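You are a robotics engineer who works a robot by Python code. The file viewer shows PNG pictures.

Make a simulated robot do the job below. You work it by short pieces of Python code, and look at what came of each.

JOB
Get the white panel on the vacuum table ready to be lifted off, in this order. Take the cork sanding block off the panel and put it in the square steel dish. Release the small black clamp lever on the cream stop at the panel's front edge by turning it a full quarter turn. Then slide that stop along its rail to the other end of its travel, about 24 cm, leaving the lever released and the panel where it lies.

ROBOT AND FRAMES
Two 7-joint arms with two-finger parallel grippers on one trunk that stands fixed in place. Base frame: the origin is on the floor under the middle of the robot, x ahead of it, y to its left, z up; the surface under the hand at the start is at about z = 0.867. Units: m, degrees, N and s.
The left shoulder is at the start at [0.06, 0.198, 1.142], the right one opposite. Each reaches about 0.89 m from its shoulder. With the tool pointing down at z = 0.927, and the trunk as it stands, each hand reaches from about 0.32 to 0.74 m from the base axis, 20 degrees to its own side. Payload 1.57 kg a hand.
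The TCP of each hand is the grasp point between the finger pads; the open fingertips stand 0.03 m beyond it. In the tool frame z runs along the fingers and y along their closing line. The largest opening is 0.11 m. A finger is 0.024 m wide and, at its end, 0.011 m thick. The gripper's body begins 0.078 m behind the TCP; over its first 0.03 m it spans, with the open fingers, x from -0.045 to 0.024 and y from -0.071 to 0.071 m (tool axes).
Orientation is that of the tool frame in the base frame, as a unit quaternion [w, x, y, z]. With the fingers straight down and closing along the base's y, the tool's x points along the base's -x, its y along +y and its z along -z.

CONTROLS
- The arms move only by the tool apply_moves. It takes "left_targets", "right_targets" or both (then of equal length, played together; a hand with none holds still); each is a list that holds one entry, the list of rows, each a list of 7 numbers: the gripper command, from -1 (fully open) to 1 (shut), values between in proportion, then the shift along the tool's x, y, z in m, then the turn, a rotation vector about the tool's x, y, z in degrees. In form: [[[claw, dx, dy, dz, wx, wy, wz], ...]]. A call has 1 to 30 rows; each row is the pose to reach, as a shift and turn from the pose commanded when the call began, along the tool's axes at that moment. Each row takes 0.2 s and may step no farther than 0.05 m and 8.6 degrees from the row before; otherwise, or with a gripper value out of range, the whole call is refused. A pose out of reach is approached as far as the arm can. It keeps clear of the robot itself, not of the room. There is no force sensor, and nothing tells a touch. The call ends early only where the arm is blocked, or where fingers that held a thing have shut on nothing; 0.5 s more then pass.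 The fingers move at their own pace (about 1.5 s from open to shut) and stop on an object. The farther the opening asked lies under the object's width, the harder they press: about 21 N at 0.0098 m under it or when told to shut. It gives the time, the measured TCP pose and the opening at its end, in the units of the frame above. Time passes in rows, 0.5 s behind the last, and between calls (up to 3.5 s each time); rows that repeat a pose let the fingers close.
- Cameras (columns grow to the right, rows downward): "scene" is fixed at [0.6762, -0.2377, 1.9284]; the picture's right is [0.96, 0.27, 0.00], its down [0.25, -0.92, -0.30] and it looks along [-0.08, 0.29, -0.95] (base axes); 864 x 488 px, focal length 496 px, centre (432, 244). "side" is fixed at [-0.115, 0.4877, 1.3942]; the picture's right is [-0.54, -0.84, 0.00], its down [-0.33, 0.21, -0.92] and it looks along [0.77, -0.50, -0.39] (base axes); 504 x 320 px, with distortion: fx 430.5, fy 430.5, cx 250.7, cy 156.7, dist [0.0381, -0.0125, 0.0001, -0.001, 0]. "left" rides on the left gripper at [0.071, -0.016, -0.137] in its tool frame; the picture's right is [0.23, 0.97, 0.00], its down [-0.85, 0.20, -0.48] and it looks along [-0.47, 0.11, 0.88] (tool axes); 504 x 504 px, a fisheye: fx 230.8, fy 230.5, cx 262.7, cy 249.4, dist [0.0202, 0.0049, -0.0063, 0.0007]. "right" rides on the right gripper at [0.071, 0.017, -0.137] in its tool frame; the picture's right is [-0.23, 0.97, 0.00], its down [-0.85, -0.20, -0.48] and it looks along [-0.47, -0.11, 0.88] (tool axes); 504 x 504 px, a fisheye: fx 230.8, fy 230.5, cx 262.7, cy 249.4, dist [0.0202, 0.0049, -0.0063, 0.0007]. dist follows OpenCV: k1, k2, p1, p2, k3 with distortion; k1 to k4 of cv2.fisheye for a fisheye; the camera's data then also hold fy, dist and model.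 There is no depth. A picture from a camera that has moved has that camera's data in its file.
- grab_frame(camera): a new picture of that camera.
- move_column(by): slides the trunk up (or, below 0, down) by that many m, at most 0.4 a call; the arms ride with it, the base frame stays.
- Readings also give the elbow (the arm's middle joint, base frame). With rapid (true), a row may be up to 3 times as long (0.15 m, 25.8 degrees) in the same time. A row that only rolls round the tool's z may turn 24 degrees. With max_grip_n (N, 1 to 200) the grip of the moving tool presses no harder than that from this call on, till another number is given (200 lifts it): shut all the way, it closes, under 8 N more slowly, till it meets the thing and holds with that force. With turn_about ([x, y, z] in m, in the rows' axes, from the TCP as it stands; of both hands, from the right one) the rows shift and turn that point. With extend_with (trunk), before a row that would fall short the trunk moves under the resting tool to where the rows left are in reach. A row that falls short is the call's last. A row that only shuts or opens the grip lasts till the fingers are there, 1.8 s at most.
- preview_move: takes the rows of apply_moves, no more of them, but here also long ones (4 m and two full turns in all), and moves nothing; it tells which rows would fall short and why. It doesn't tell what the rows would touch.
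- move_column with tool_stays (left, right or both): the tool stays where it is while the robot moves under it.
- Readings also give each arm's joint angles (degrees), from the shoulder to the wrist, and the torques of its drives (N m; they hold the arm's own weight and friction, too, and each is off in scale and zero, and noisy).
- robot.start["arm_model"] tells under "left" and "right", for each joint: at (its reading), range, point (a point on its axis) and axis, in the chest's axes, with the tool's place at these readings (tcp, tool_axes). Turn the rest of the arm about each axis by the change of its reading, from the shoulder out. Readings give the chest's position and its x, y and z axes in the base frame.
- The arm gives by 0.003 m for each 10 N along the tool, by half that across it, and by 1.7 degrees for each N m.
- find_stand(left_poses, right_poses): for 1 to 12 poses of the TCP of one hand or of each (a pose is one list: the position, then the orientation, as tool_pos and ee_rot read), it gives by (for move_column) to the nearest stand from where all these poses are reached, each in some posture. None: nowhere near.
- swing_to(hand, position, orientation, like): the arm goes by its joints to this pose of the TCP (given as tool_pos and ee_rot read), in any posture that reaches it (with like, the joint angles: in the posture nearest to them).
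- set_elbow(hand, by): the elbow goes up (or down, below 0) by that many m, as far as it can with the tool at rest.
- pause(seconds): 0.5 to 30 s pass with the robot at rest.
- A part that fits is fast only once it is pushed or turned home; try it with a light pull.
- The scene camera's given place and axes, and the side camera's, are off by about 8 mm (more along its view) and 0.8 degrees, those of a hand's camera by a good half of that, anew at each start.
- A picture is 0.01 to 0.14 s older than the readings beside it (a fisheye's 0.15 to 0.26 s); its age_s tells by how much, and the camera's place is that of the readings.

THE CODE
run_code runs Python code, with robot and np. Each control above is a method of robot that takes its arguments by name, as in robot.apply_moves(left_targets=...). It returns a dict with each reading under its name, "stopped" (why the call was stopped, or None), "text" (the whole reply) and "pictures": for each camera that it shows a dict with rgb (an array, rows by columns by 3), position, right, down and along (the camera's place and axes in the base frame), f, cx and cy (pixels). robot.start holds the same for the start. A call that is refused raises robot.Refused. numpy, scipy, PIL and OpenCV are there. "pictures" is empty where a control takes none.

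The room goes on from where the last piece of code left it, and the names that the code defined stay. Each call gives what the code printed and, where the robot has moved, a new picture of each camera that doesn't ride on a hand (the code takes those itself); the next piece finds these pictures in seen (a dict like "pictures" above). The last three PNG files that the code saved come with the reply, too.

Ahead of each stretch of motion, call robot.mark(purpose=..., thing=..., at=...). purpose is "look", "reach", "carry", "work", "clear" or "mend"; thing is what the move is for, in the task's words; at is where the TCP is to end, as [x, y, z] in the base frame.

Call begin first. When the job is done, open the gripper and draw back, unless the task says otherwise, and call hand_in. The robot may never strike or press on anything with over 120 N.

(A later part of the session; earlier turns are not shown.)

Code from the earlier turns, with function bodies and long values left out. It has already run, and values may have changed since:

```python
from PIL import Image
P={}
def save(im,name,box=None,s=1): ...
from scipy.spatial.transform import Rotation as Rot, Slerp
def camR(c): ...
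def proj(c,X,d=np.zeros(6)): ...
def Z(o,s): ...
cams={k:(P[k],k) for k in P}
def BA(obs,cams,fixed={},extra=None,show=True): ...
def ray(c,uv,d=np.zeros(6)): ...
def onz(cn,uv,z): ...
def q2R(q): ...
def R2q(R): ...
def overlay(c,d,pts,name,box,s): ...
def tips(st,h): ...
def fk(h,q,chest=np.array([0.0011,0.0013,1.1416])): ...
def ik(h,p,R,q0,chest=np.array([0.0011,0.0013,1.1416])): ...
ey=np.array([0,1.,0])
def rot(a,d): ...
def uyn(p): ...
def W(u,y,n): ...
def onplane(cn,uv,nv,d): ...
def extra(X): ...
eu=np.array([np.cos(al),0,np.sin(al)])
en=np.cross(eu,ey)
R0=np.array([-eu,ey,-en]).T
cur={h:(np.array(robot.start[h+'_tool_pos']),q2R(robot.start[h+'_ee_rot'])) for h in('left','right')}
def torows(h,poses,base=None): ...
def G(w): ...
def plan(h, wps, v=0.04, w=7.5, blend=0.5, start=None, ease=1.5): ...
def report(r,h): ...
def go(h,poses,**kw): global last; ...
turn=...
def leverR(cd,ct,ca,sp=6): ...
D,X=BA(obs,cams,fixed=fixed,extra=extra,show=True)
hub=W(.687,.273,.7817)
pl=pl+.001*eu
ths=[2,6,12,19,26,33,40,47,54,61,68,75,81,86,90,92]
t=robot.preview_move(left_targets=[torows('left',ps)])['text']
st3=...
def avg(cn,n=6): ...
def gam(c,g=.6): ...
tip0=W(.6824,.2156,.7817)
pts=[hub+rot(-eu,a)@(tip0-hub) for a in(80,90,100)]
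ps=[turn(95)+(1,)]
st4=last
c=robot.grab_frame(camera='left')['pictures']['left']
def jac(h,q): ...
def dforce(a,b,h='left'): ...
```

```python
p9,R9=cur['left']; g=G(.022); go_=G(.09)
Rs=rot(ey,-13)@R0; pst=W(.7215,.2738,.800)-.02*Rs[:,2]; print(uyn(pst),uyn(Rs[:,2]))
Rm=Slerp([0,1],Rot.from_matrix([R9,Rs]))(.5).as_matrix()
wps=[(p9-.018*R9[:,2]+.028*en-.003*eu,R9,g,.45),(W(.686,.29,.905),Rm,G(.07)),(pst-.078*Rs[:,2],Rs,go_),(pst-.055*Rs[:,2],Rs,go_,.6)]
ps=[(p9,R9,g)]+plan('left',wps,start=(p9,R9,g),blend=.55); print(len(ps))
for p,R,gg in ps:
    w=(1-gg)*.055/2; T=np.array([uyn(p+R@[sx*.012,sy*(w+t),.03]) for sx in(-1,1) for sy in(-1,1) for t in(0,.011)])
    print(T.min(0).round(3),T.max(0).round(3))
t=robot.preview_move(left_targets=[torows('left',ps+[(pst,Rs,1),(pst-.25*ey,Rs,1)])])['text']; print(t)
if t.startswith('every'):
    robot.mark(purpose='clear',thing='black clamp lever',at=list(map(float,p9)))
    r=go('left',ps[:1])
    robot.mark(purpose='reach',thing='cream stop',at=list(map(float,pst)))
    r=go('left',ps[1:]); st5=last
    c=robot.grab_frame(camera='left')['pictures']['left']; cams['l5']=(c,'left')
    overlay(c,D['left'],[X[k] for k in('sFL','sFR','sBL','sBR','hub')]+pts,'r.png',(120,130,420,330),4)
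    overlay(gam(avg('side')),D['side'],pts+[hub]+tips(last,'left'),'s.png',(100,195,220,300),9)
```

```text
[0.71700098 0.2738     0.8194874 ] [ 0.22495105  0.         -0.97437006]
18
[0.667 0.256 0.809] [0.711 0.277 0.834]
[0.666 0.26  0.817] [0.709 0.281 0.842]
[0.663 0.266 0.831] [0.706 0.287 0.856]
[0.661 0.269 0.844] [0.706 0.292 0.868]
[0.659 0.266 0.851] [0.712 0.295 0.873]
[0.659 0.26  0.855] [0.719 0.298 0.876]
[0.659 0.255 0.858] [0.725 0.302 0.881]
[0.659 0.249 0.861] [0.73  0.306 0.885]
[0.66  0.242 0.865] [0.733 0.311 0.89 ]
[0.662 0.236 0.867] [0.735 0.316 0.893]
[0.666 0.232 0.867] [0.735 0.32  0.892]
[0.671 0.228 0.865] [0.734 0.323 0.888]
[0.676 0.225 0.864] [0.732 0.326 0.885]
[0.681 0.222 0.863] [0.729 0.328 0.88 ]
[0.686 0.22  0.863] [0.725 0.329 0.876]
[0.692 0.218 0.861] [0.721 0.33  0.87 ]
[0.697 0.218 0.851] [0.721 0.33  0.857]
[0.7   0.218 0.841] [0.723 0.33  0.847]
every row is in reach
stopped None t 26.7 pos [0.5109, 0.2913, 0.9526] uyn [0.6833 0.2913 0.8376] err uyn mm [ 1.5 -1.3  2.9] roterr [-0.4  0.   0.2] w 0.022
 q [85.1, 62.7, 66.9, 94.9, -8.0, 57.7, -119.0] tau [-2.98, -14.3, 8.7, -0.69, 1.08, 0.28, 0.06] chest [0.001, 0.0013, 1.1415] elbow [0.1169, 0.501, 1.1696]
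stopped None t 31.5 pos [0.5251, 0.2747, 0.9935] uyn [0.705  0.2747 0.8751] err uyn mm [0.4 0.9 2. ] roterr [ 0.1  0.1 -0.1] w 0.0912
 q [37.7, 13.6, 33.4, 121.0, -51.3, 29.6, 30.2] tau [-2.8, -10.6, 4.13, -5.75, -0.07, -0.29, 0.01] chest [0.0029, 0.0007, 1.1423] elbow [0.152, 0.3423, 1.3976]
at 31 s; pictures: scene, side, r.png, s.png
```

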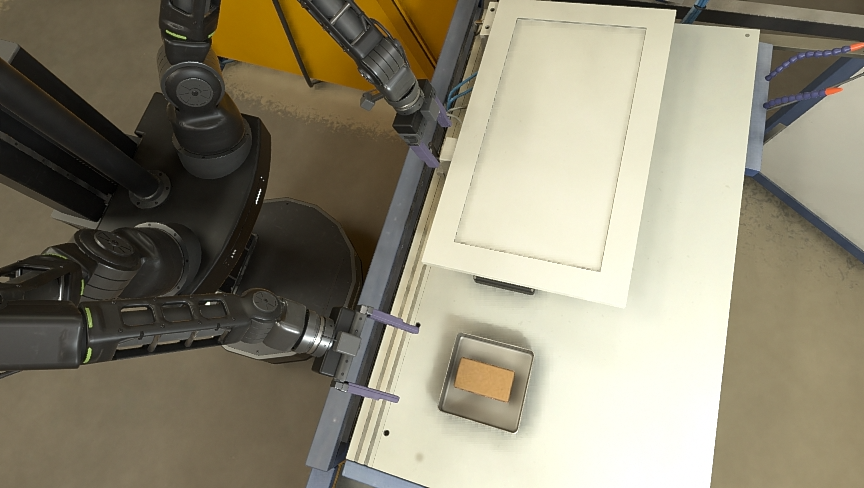

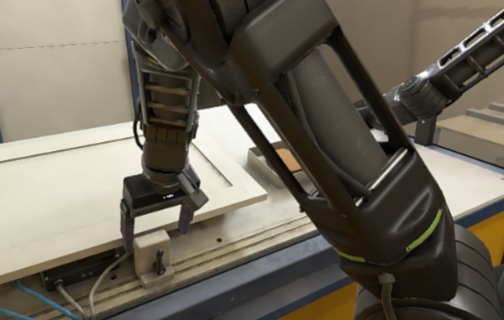

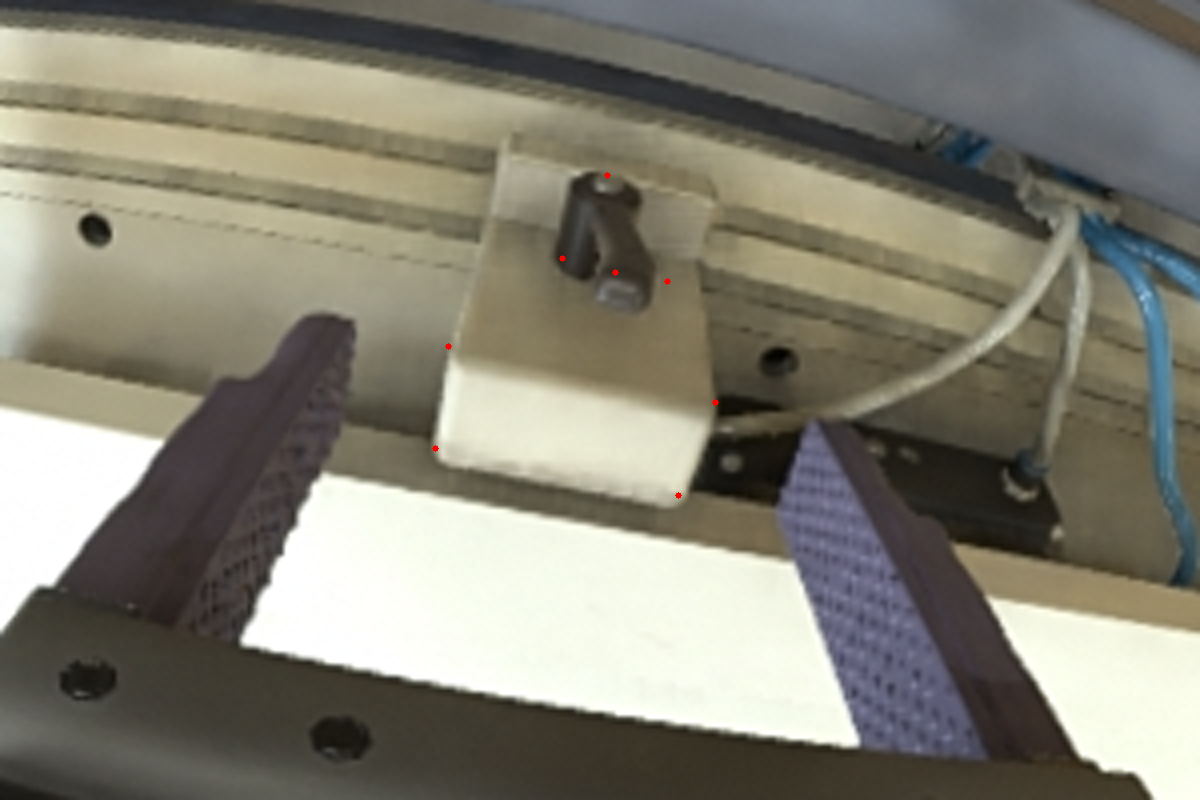

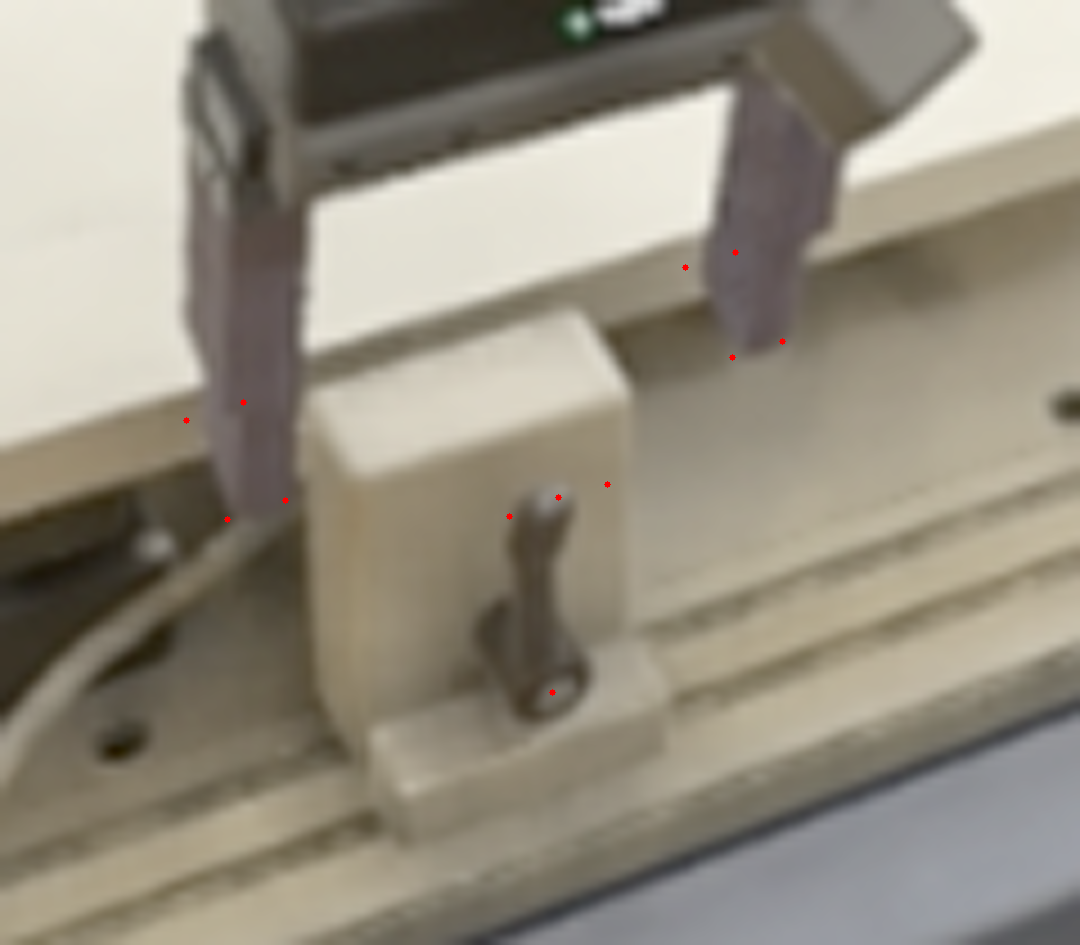

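```python
pst=pst+.001*eu-.002*en
robot.mark(purpose='reach',thing='cream stop',at=list(map(float,pst)))
r=go('left',plan('left',[(pst,Rs,G(.076))],v=.02)+[(pst,Rs,1)]); st6=last
c=robot.grab_frame(camera='left')['pictures']['left']; cams['l6']=(c,'left')
save(c['rgb'],'l.png',(120,130,420,330),4)
if .05<r['left_gripper_width']<.066 and not r['stopped']:
    robot.mark(purpose='work',thing='cream stop',at=list(map(float,pst-.24*ey)))
    r=go('left',[(pst-d*ey,Rs,1) for d in(.003,.008)]); st7=last
    moved=st6['left_tool_pos'][1]-st7['left_tool_pos'][1]; f=dforce(st6,st7); print('moved',moved,'force',f)
    if moved>.005 and abs(f[1])<15 and not r['stopped']:
        r=go('left',[(pst-d*ey,Rs,1) for d in(.016,.032,.054,.078,.102,.126,.150,.174,.195,.212,.224,.232,.237)]); st8=last
        print('force',dforce(st6,st8))
c=robot.grab_frame(camera='left')['pictures']['left']; cams['l8']=(c,'left')
save(c['rgb'],'r.png',(120,130,420,330),4)
```

```text
stopped None t 33.8 pos [0.5484, 0.2738, 0.9402] uyn [0.7177 0.2738 0.8183] err uyn mm [-0.3  0.   0.8] roterr [ 0.  -0.  -0.1] w 0.0599
 q [34.1, 23.7, 28.2, 117.4, -64.9, 27.1, 40.8] tau [-4.18, -13.01, 4.43, -4.94, -0.52, -0.27, 0.21] chest [0.0008, 0.0007, 1.1417] elbow [0.1954, 0.3591, 1.3732]
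stopped None t 34.6 pos [0.5478, 0.2671, 0.9396] uyn [0.717  0.2671 0.8178] err uyn mm [-1.   1.3  0.3] roterr [ 0.   0.1 -0.1] w 0.0599
 q [32.8, 23.8, 27.8, 117.7, -65.8, 27.3, 42.6] tau [-3.94, -12.0, 5.33, -3.97, 0.17, -0.38, -0.25] chest [0.001, 0.0009, 1.1417] elbow [0.1977, 0.3544, 1.3727]
moved 0.006699999999999984 force [-1.1 -1.6 -0.8]
stopped None t 37.5 pos [0.549, 0.0363, 0.9395] uyn [0.7182 0.0363 0.8175] err uyn mm [ 0.2 -0.5 -0. ] roterr [ 0.1 -0.   0.1] w 0.0598
 q [1.1, 39.5, 27.6, 111.8, -78.5, 43.4, 80.1] tau [-5.83, -13.08, 6.49, -4.91, -0.42, -0.55, -0.18] chest [0.0011, 0.0002, 1.1416] elbow [0.2816, 0.2602, 1.3506]
force [-1.2 -2.6  2.5]
at 37 s; pictures: scene, side, l.png, r.png
```

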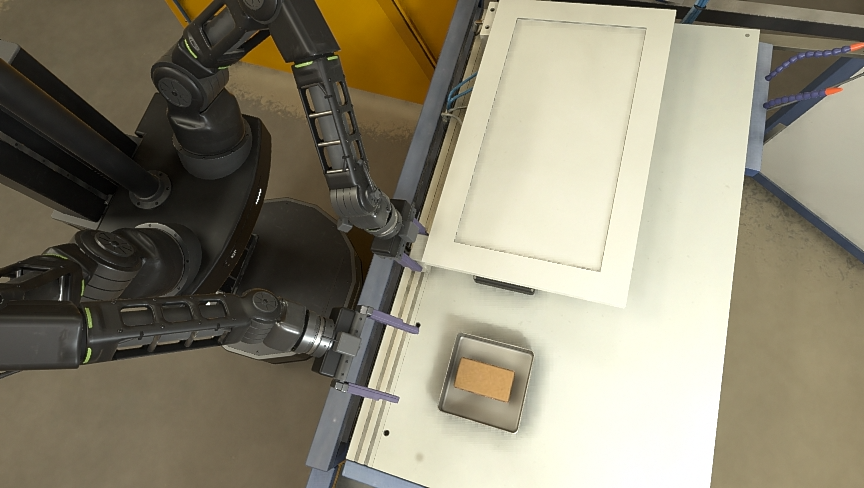

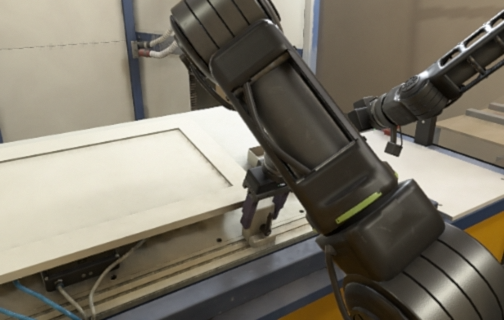

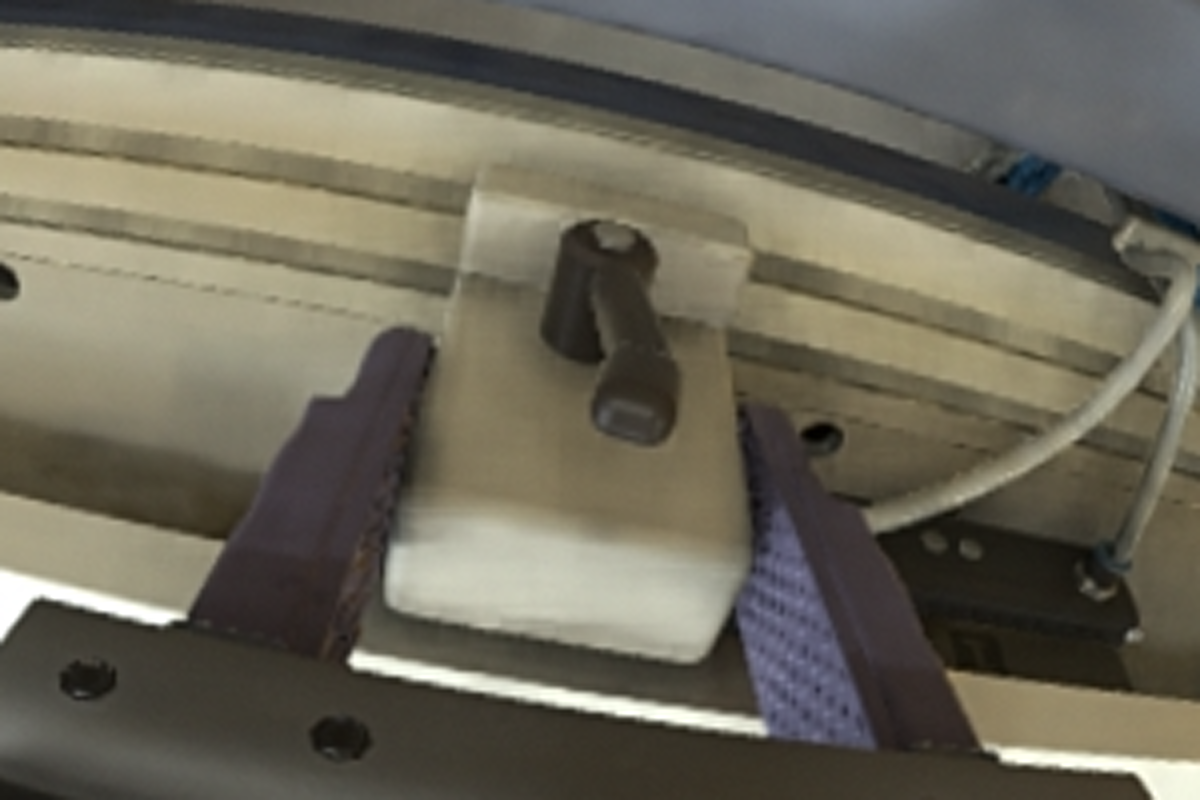

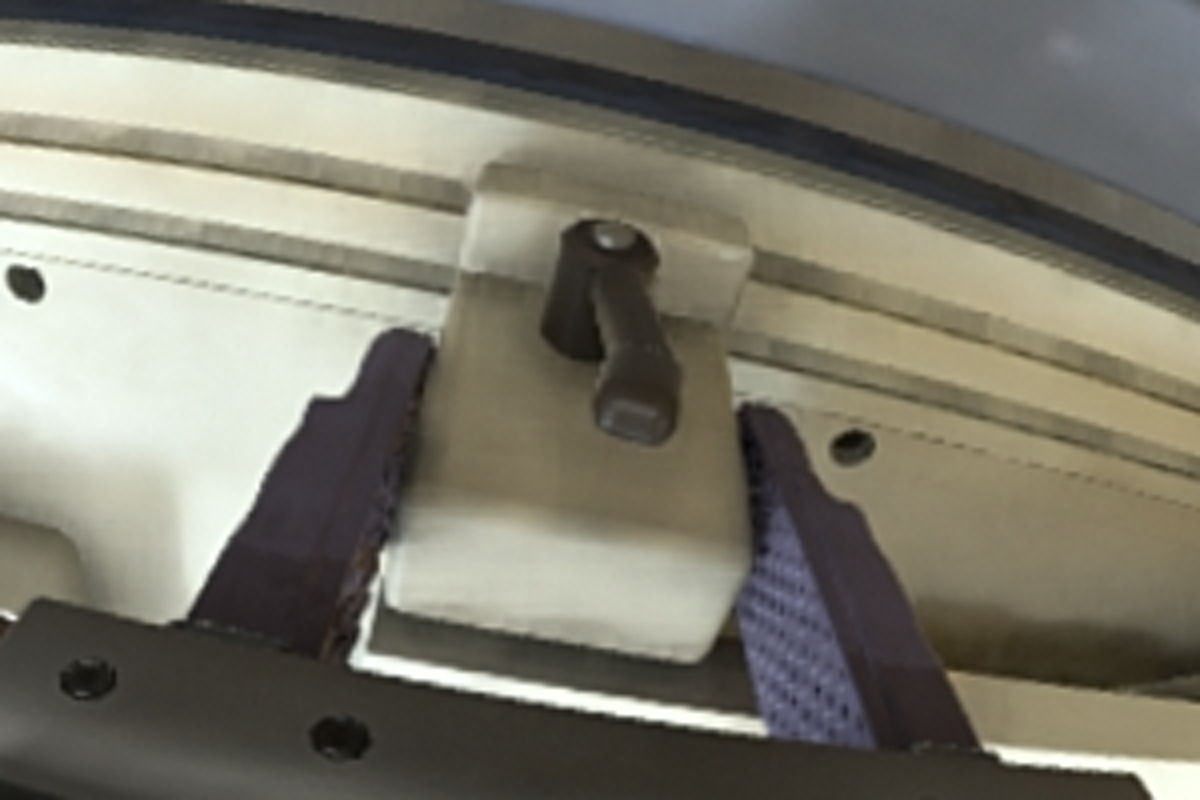

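```python
robot.mark(purpose='work',thing='cream stop',at=list(map(float,pst-.244*ey)))
for d in(.244,.248,.252,.256):
    r=go('left',[(pst-d*ey,Rs,1)]); f=dforce(st8,last); lag=r['left_tool_pos'][1]-cur['left'][0][1]
    print(d,'lag',round(lag,4),'force',f)
    if r['stopped'] or lag>.003 or f[1]<-6: break
c=robot.grab_frame(camera='left')['pictures']['left']; cams['l9']=(c,'left')
save(c['rgb'],'r.png',(120,130,420,330),4)
```

```text
stopped None t 38.1 pos [0.5479, 0.0339, 0.9399] uyn [0.7172 0.0339 0.8181] err uyn mm [-0.8  4.1  0.6] roterr [-0.  -0.   0.1] w 0.0598
 q [0.7, 39.8, 27.6, 111.5, -78.4, 43.6, 80.1] tau [-8.84, -10.97, 9.99, -4.12, 0.14, -2.64, 0.07] chest [0.001, 0.0014, 1.1424] elbow [0.2837, 0.2561, 1.3509]
0.244 lag 0.0041 force [-0.8 -7.7 -1.5]
at 38 s; pictures: scene, side, r.png
```

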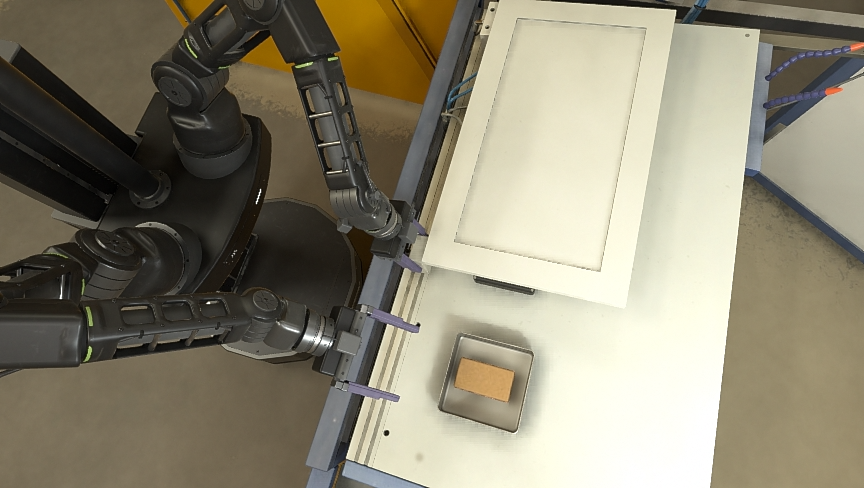

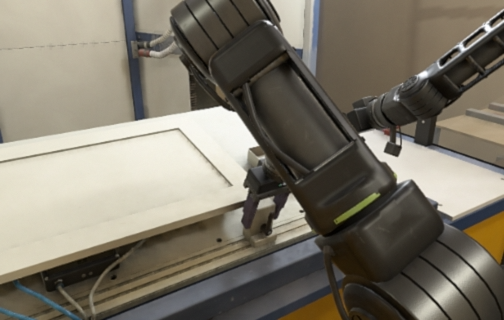

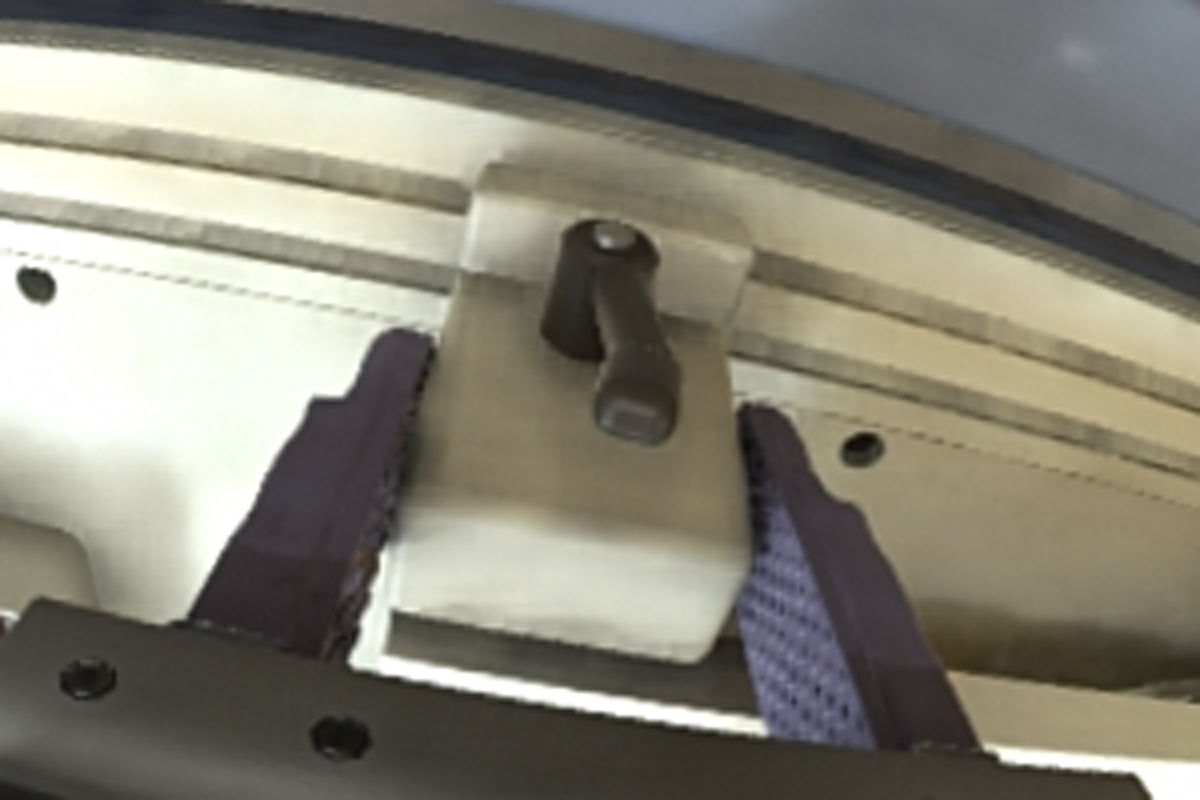

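```python
pe=pst-.242*ey; g=G(.09)
end=pe-.15*Rs[:,2]+.03*ey-.02*eu
robot.mark(purpose='clear',thing='cream stop',at=list(map(float,end)))
ps=[(pe,Rs,g)]+plan('left',[(pe-.08*Rs[:,2],Rs,G(.1),.7),(end,Rs,-1)],start=(pe,Rs,g))
t=robot.preview_move(left_targets=[torows('left',ps)])['text']; print(t)
if t.startswith('every'):
    r=go('left',ps)
    sh=-.24*ey
    c=robot.grab_frame(camera='left')['pictures']['left']
    overlay(c,D['left'],[X[k]+sh for k in('sFL','sFR','sBL','sBR','hub')]+[p+sh for p in pts]+[X['pan'],X['hA']],'r.png',(120,150,400,330),4)
    overlay(gam(avg('side')),D['side'],[p+sh for p in pts+[hub]],'s.png',(200,130,340,260),7)
    a=avg('scene')['rgb']; Image.fromarray(np.hstack([P['scene']['rgb'][:,350:720],a[:,350:720]])).resize((1480,976)).save('l.png')
```

```text
every row is in reach
stopped None t 39.9 pos [0.469, 0.0617, 1.0736] uyn [0.6652 0.0617 0.9644] err uyn mm [ 1.  -0.1  0.7] roterr [-0.2 -0.  -0.1] w 0.1079
 q [8.0, 11.9, 41.2, 123.2, -51.9, 48.8, 63.2] tau [-3.3, -8.41, 3.48, -6.46, -0.34, -0.07, -0.01] chest [0.0013, 0.0006, 1.1407] elbow [0.153, 0.2909, 1.4224]
at 40 s; pictures: scene, side, r.png, s.png, l.png
```

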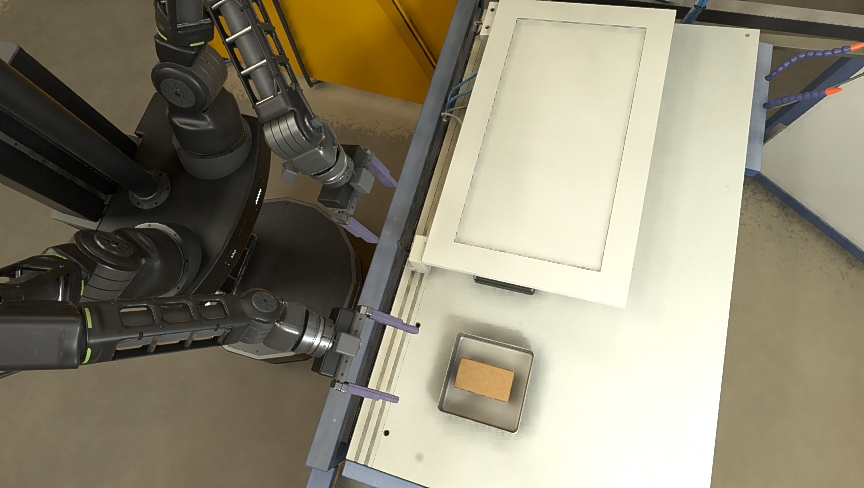

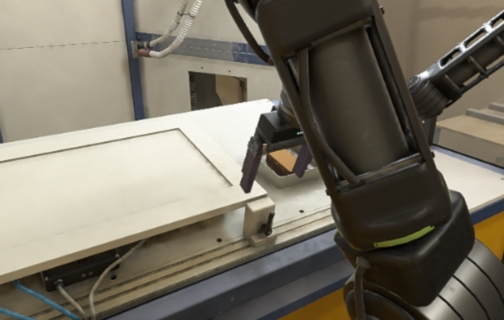

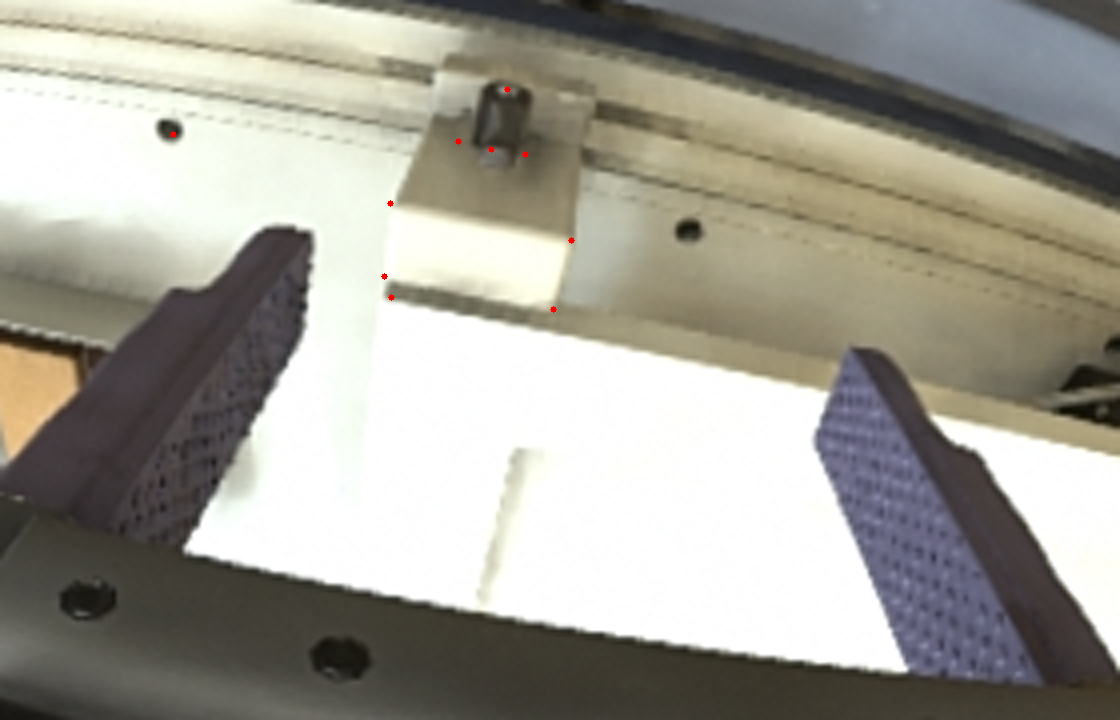

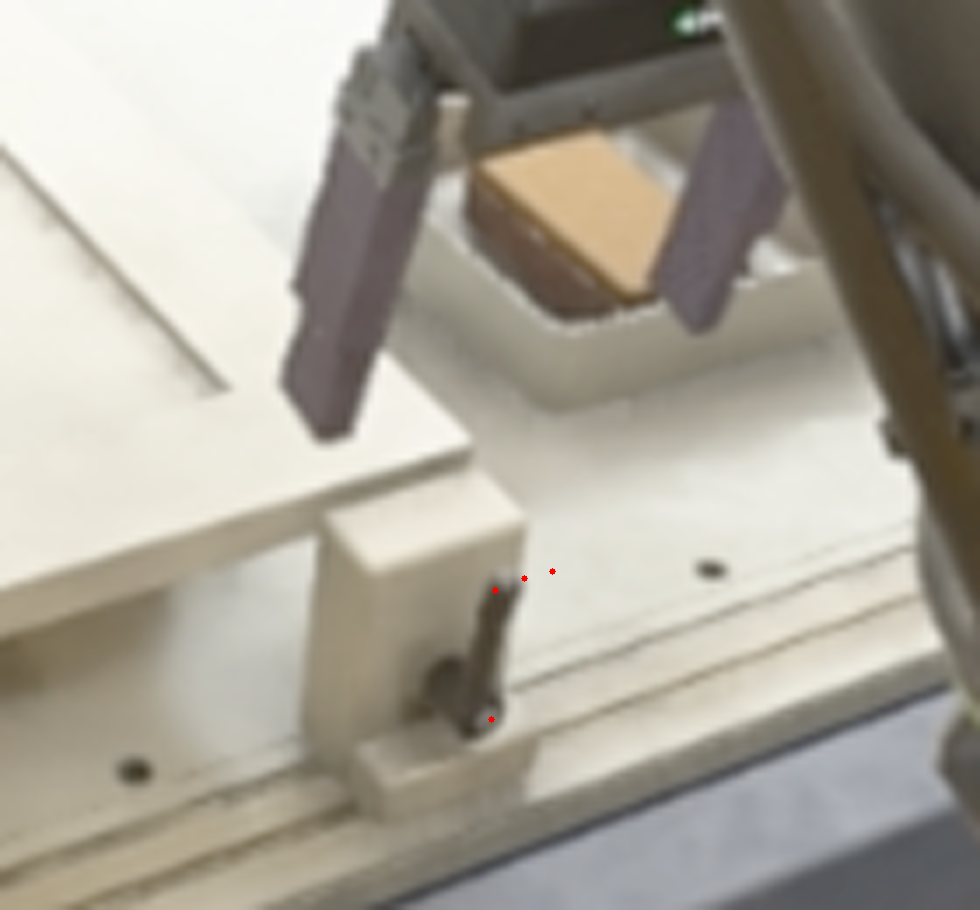

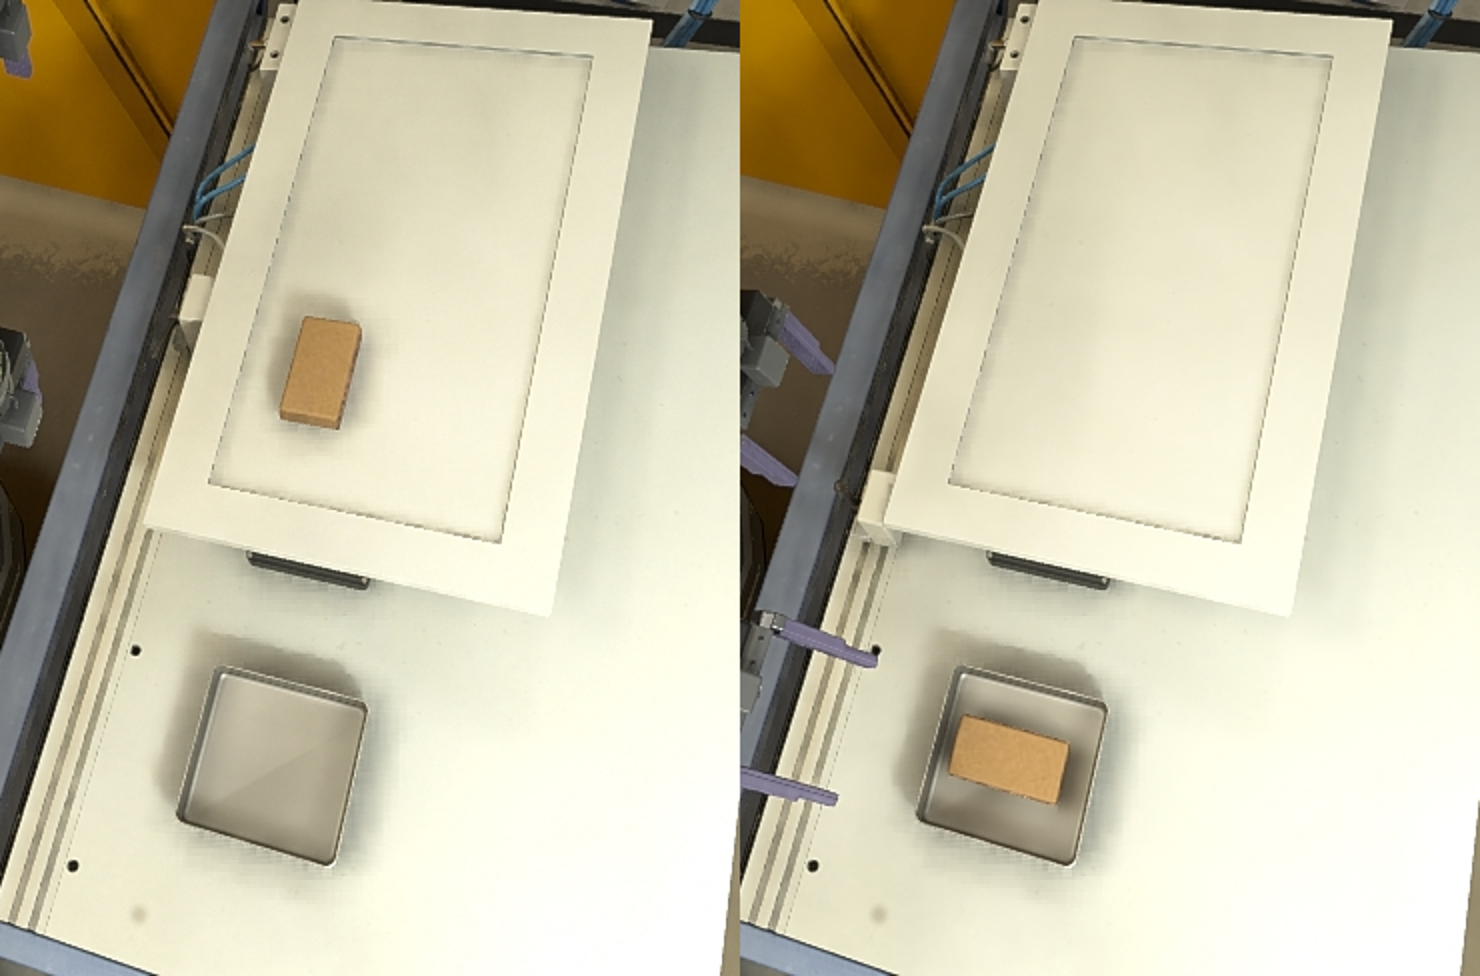

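Request:
hand_in()

```text
Handed in.
```

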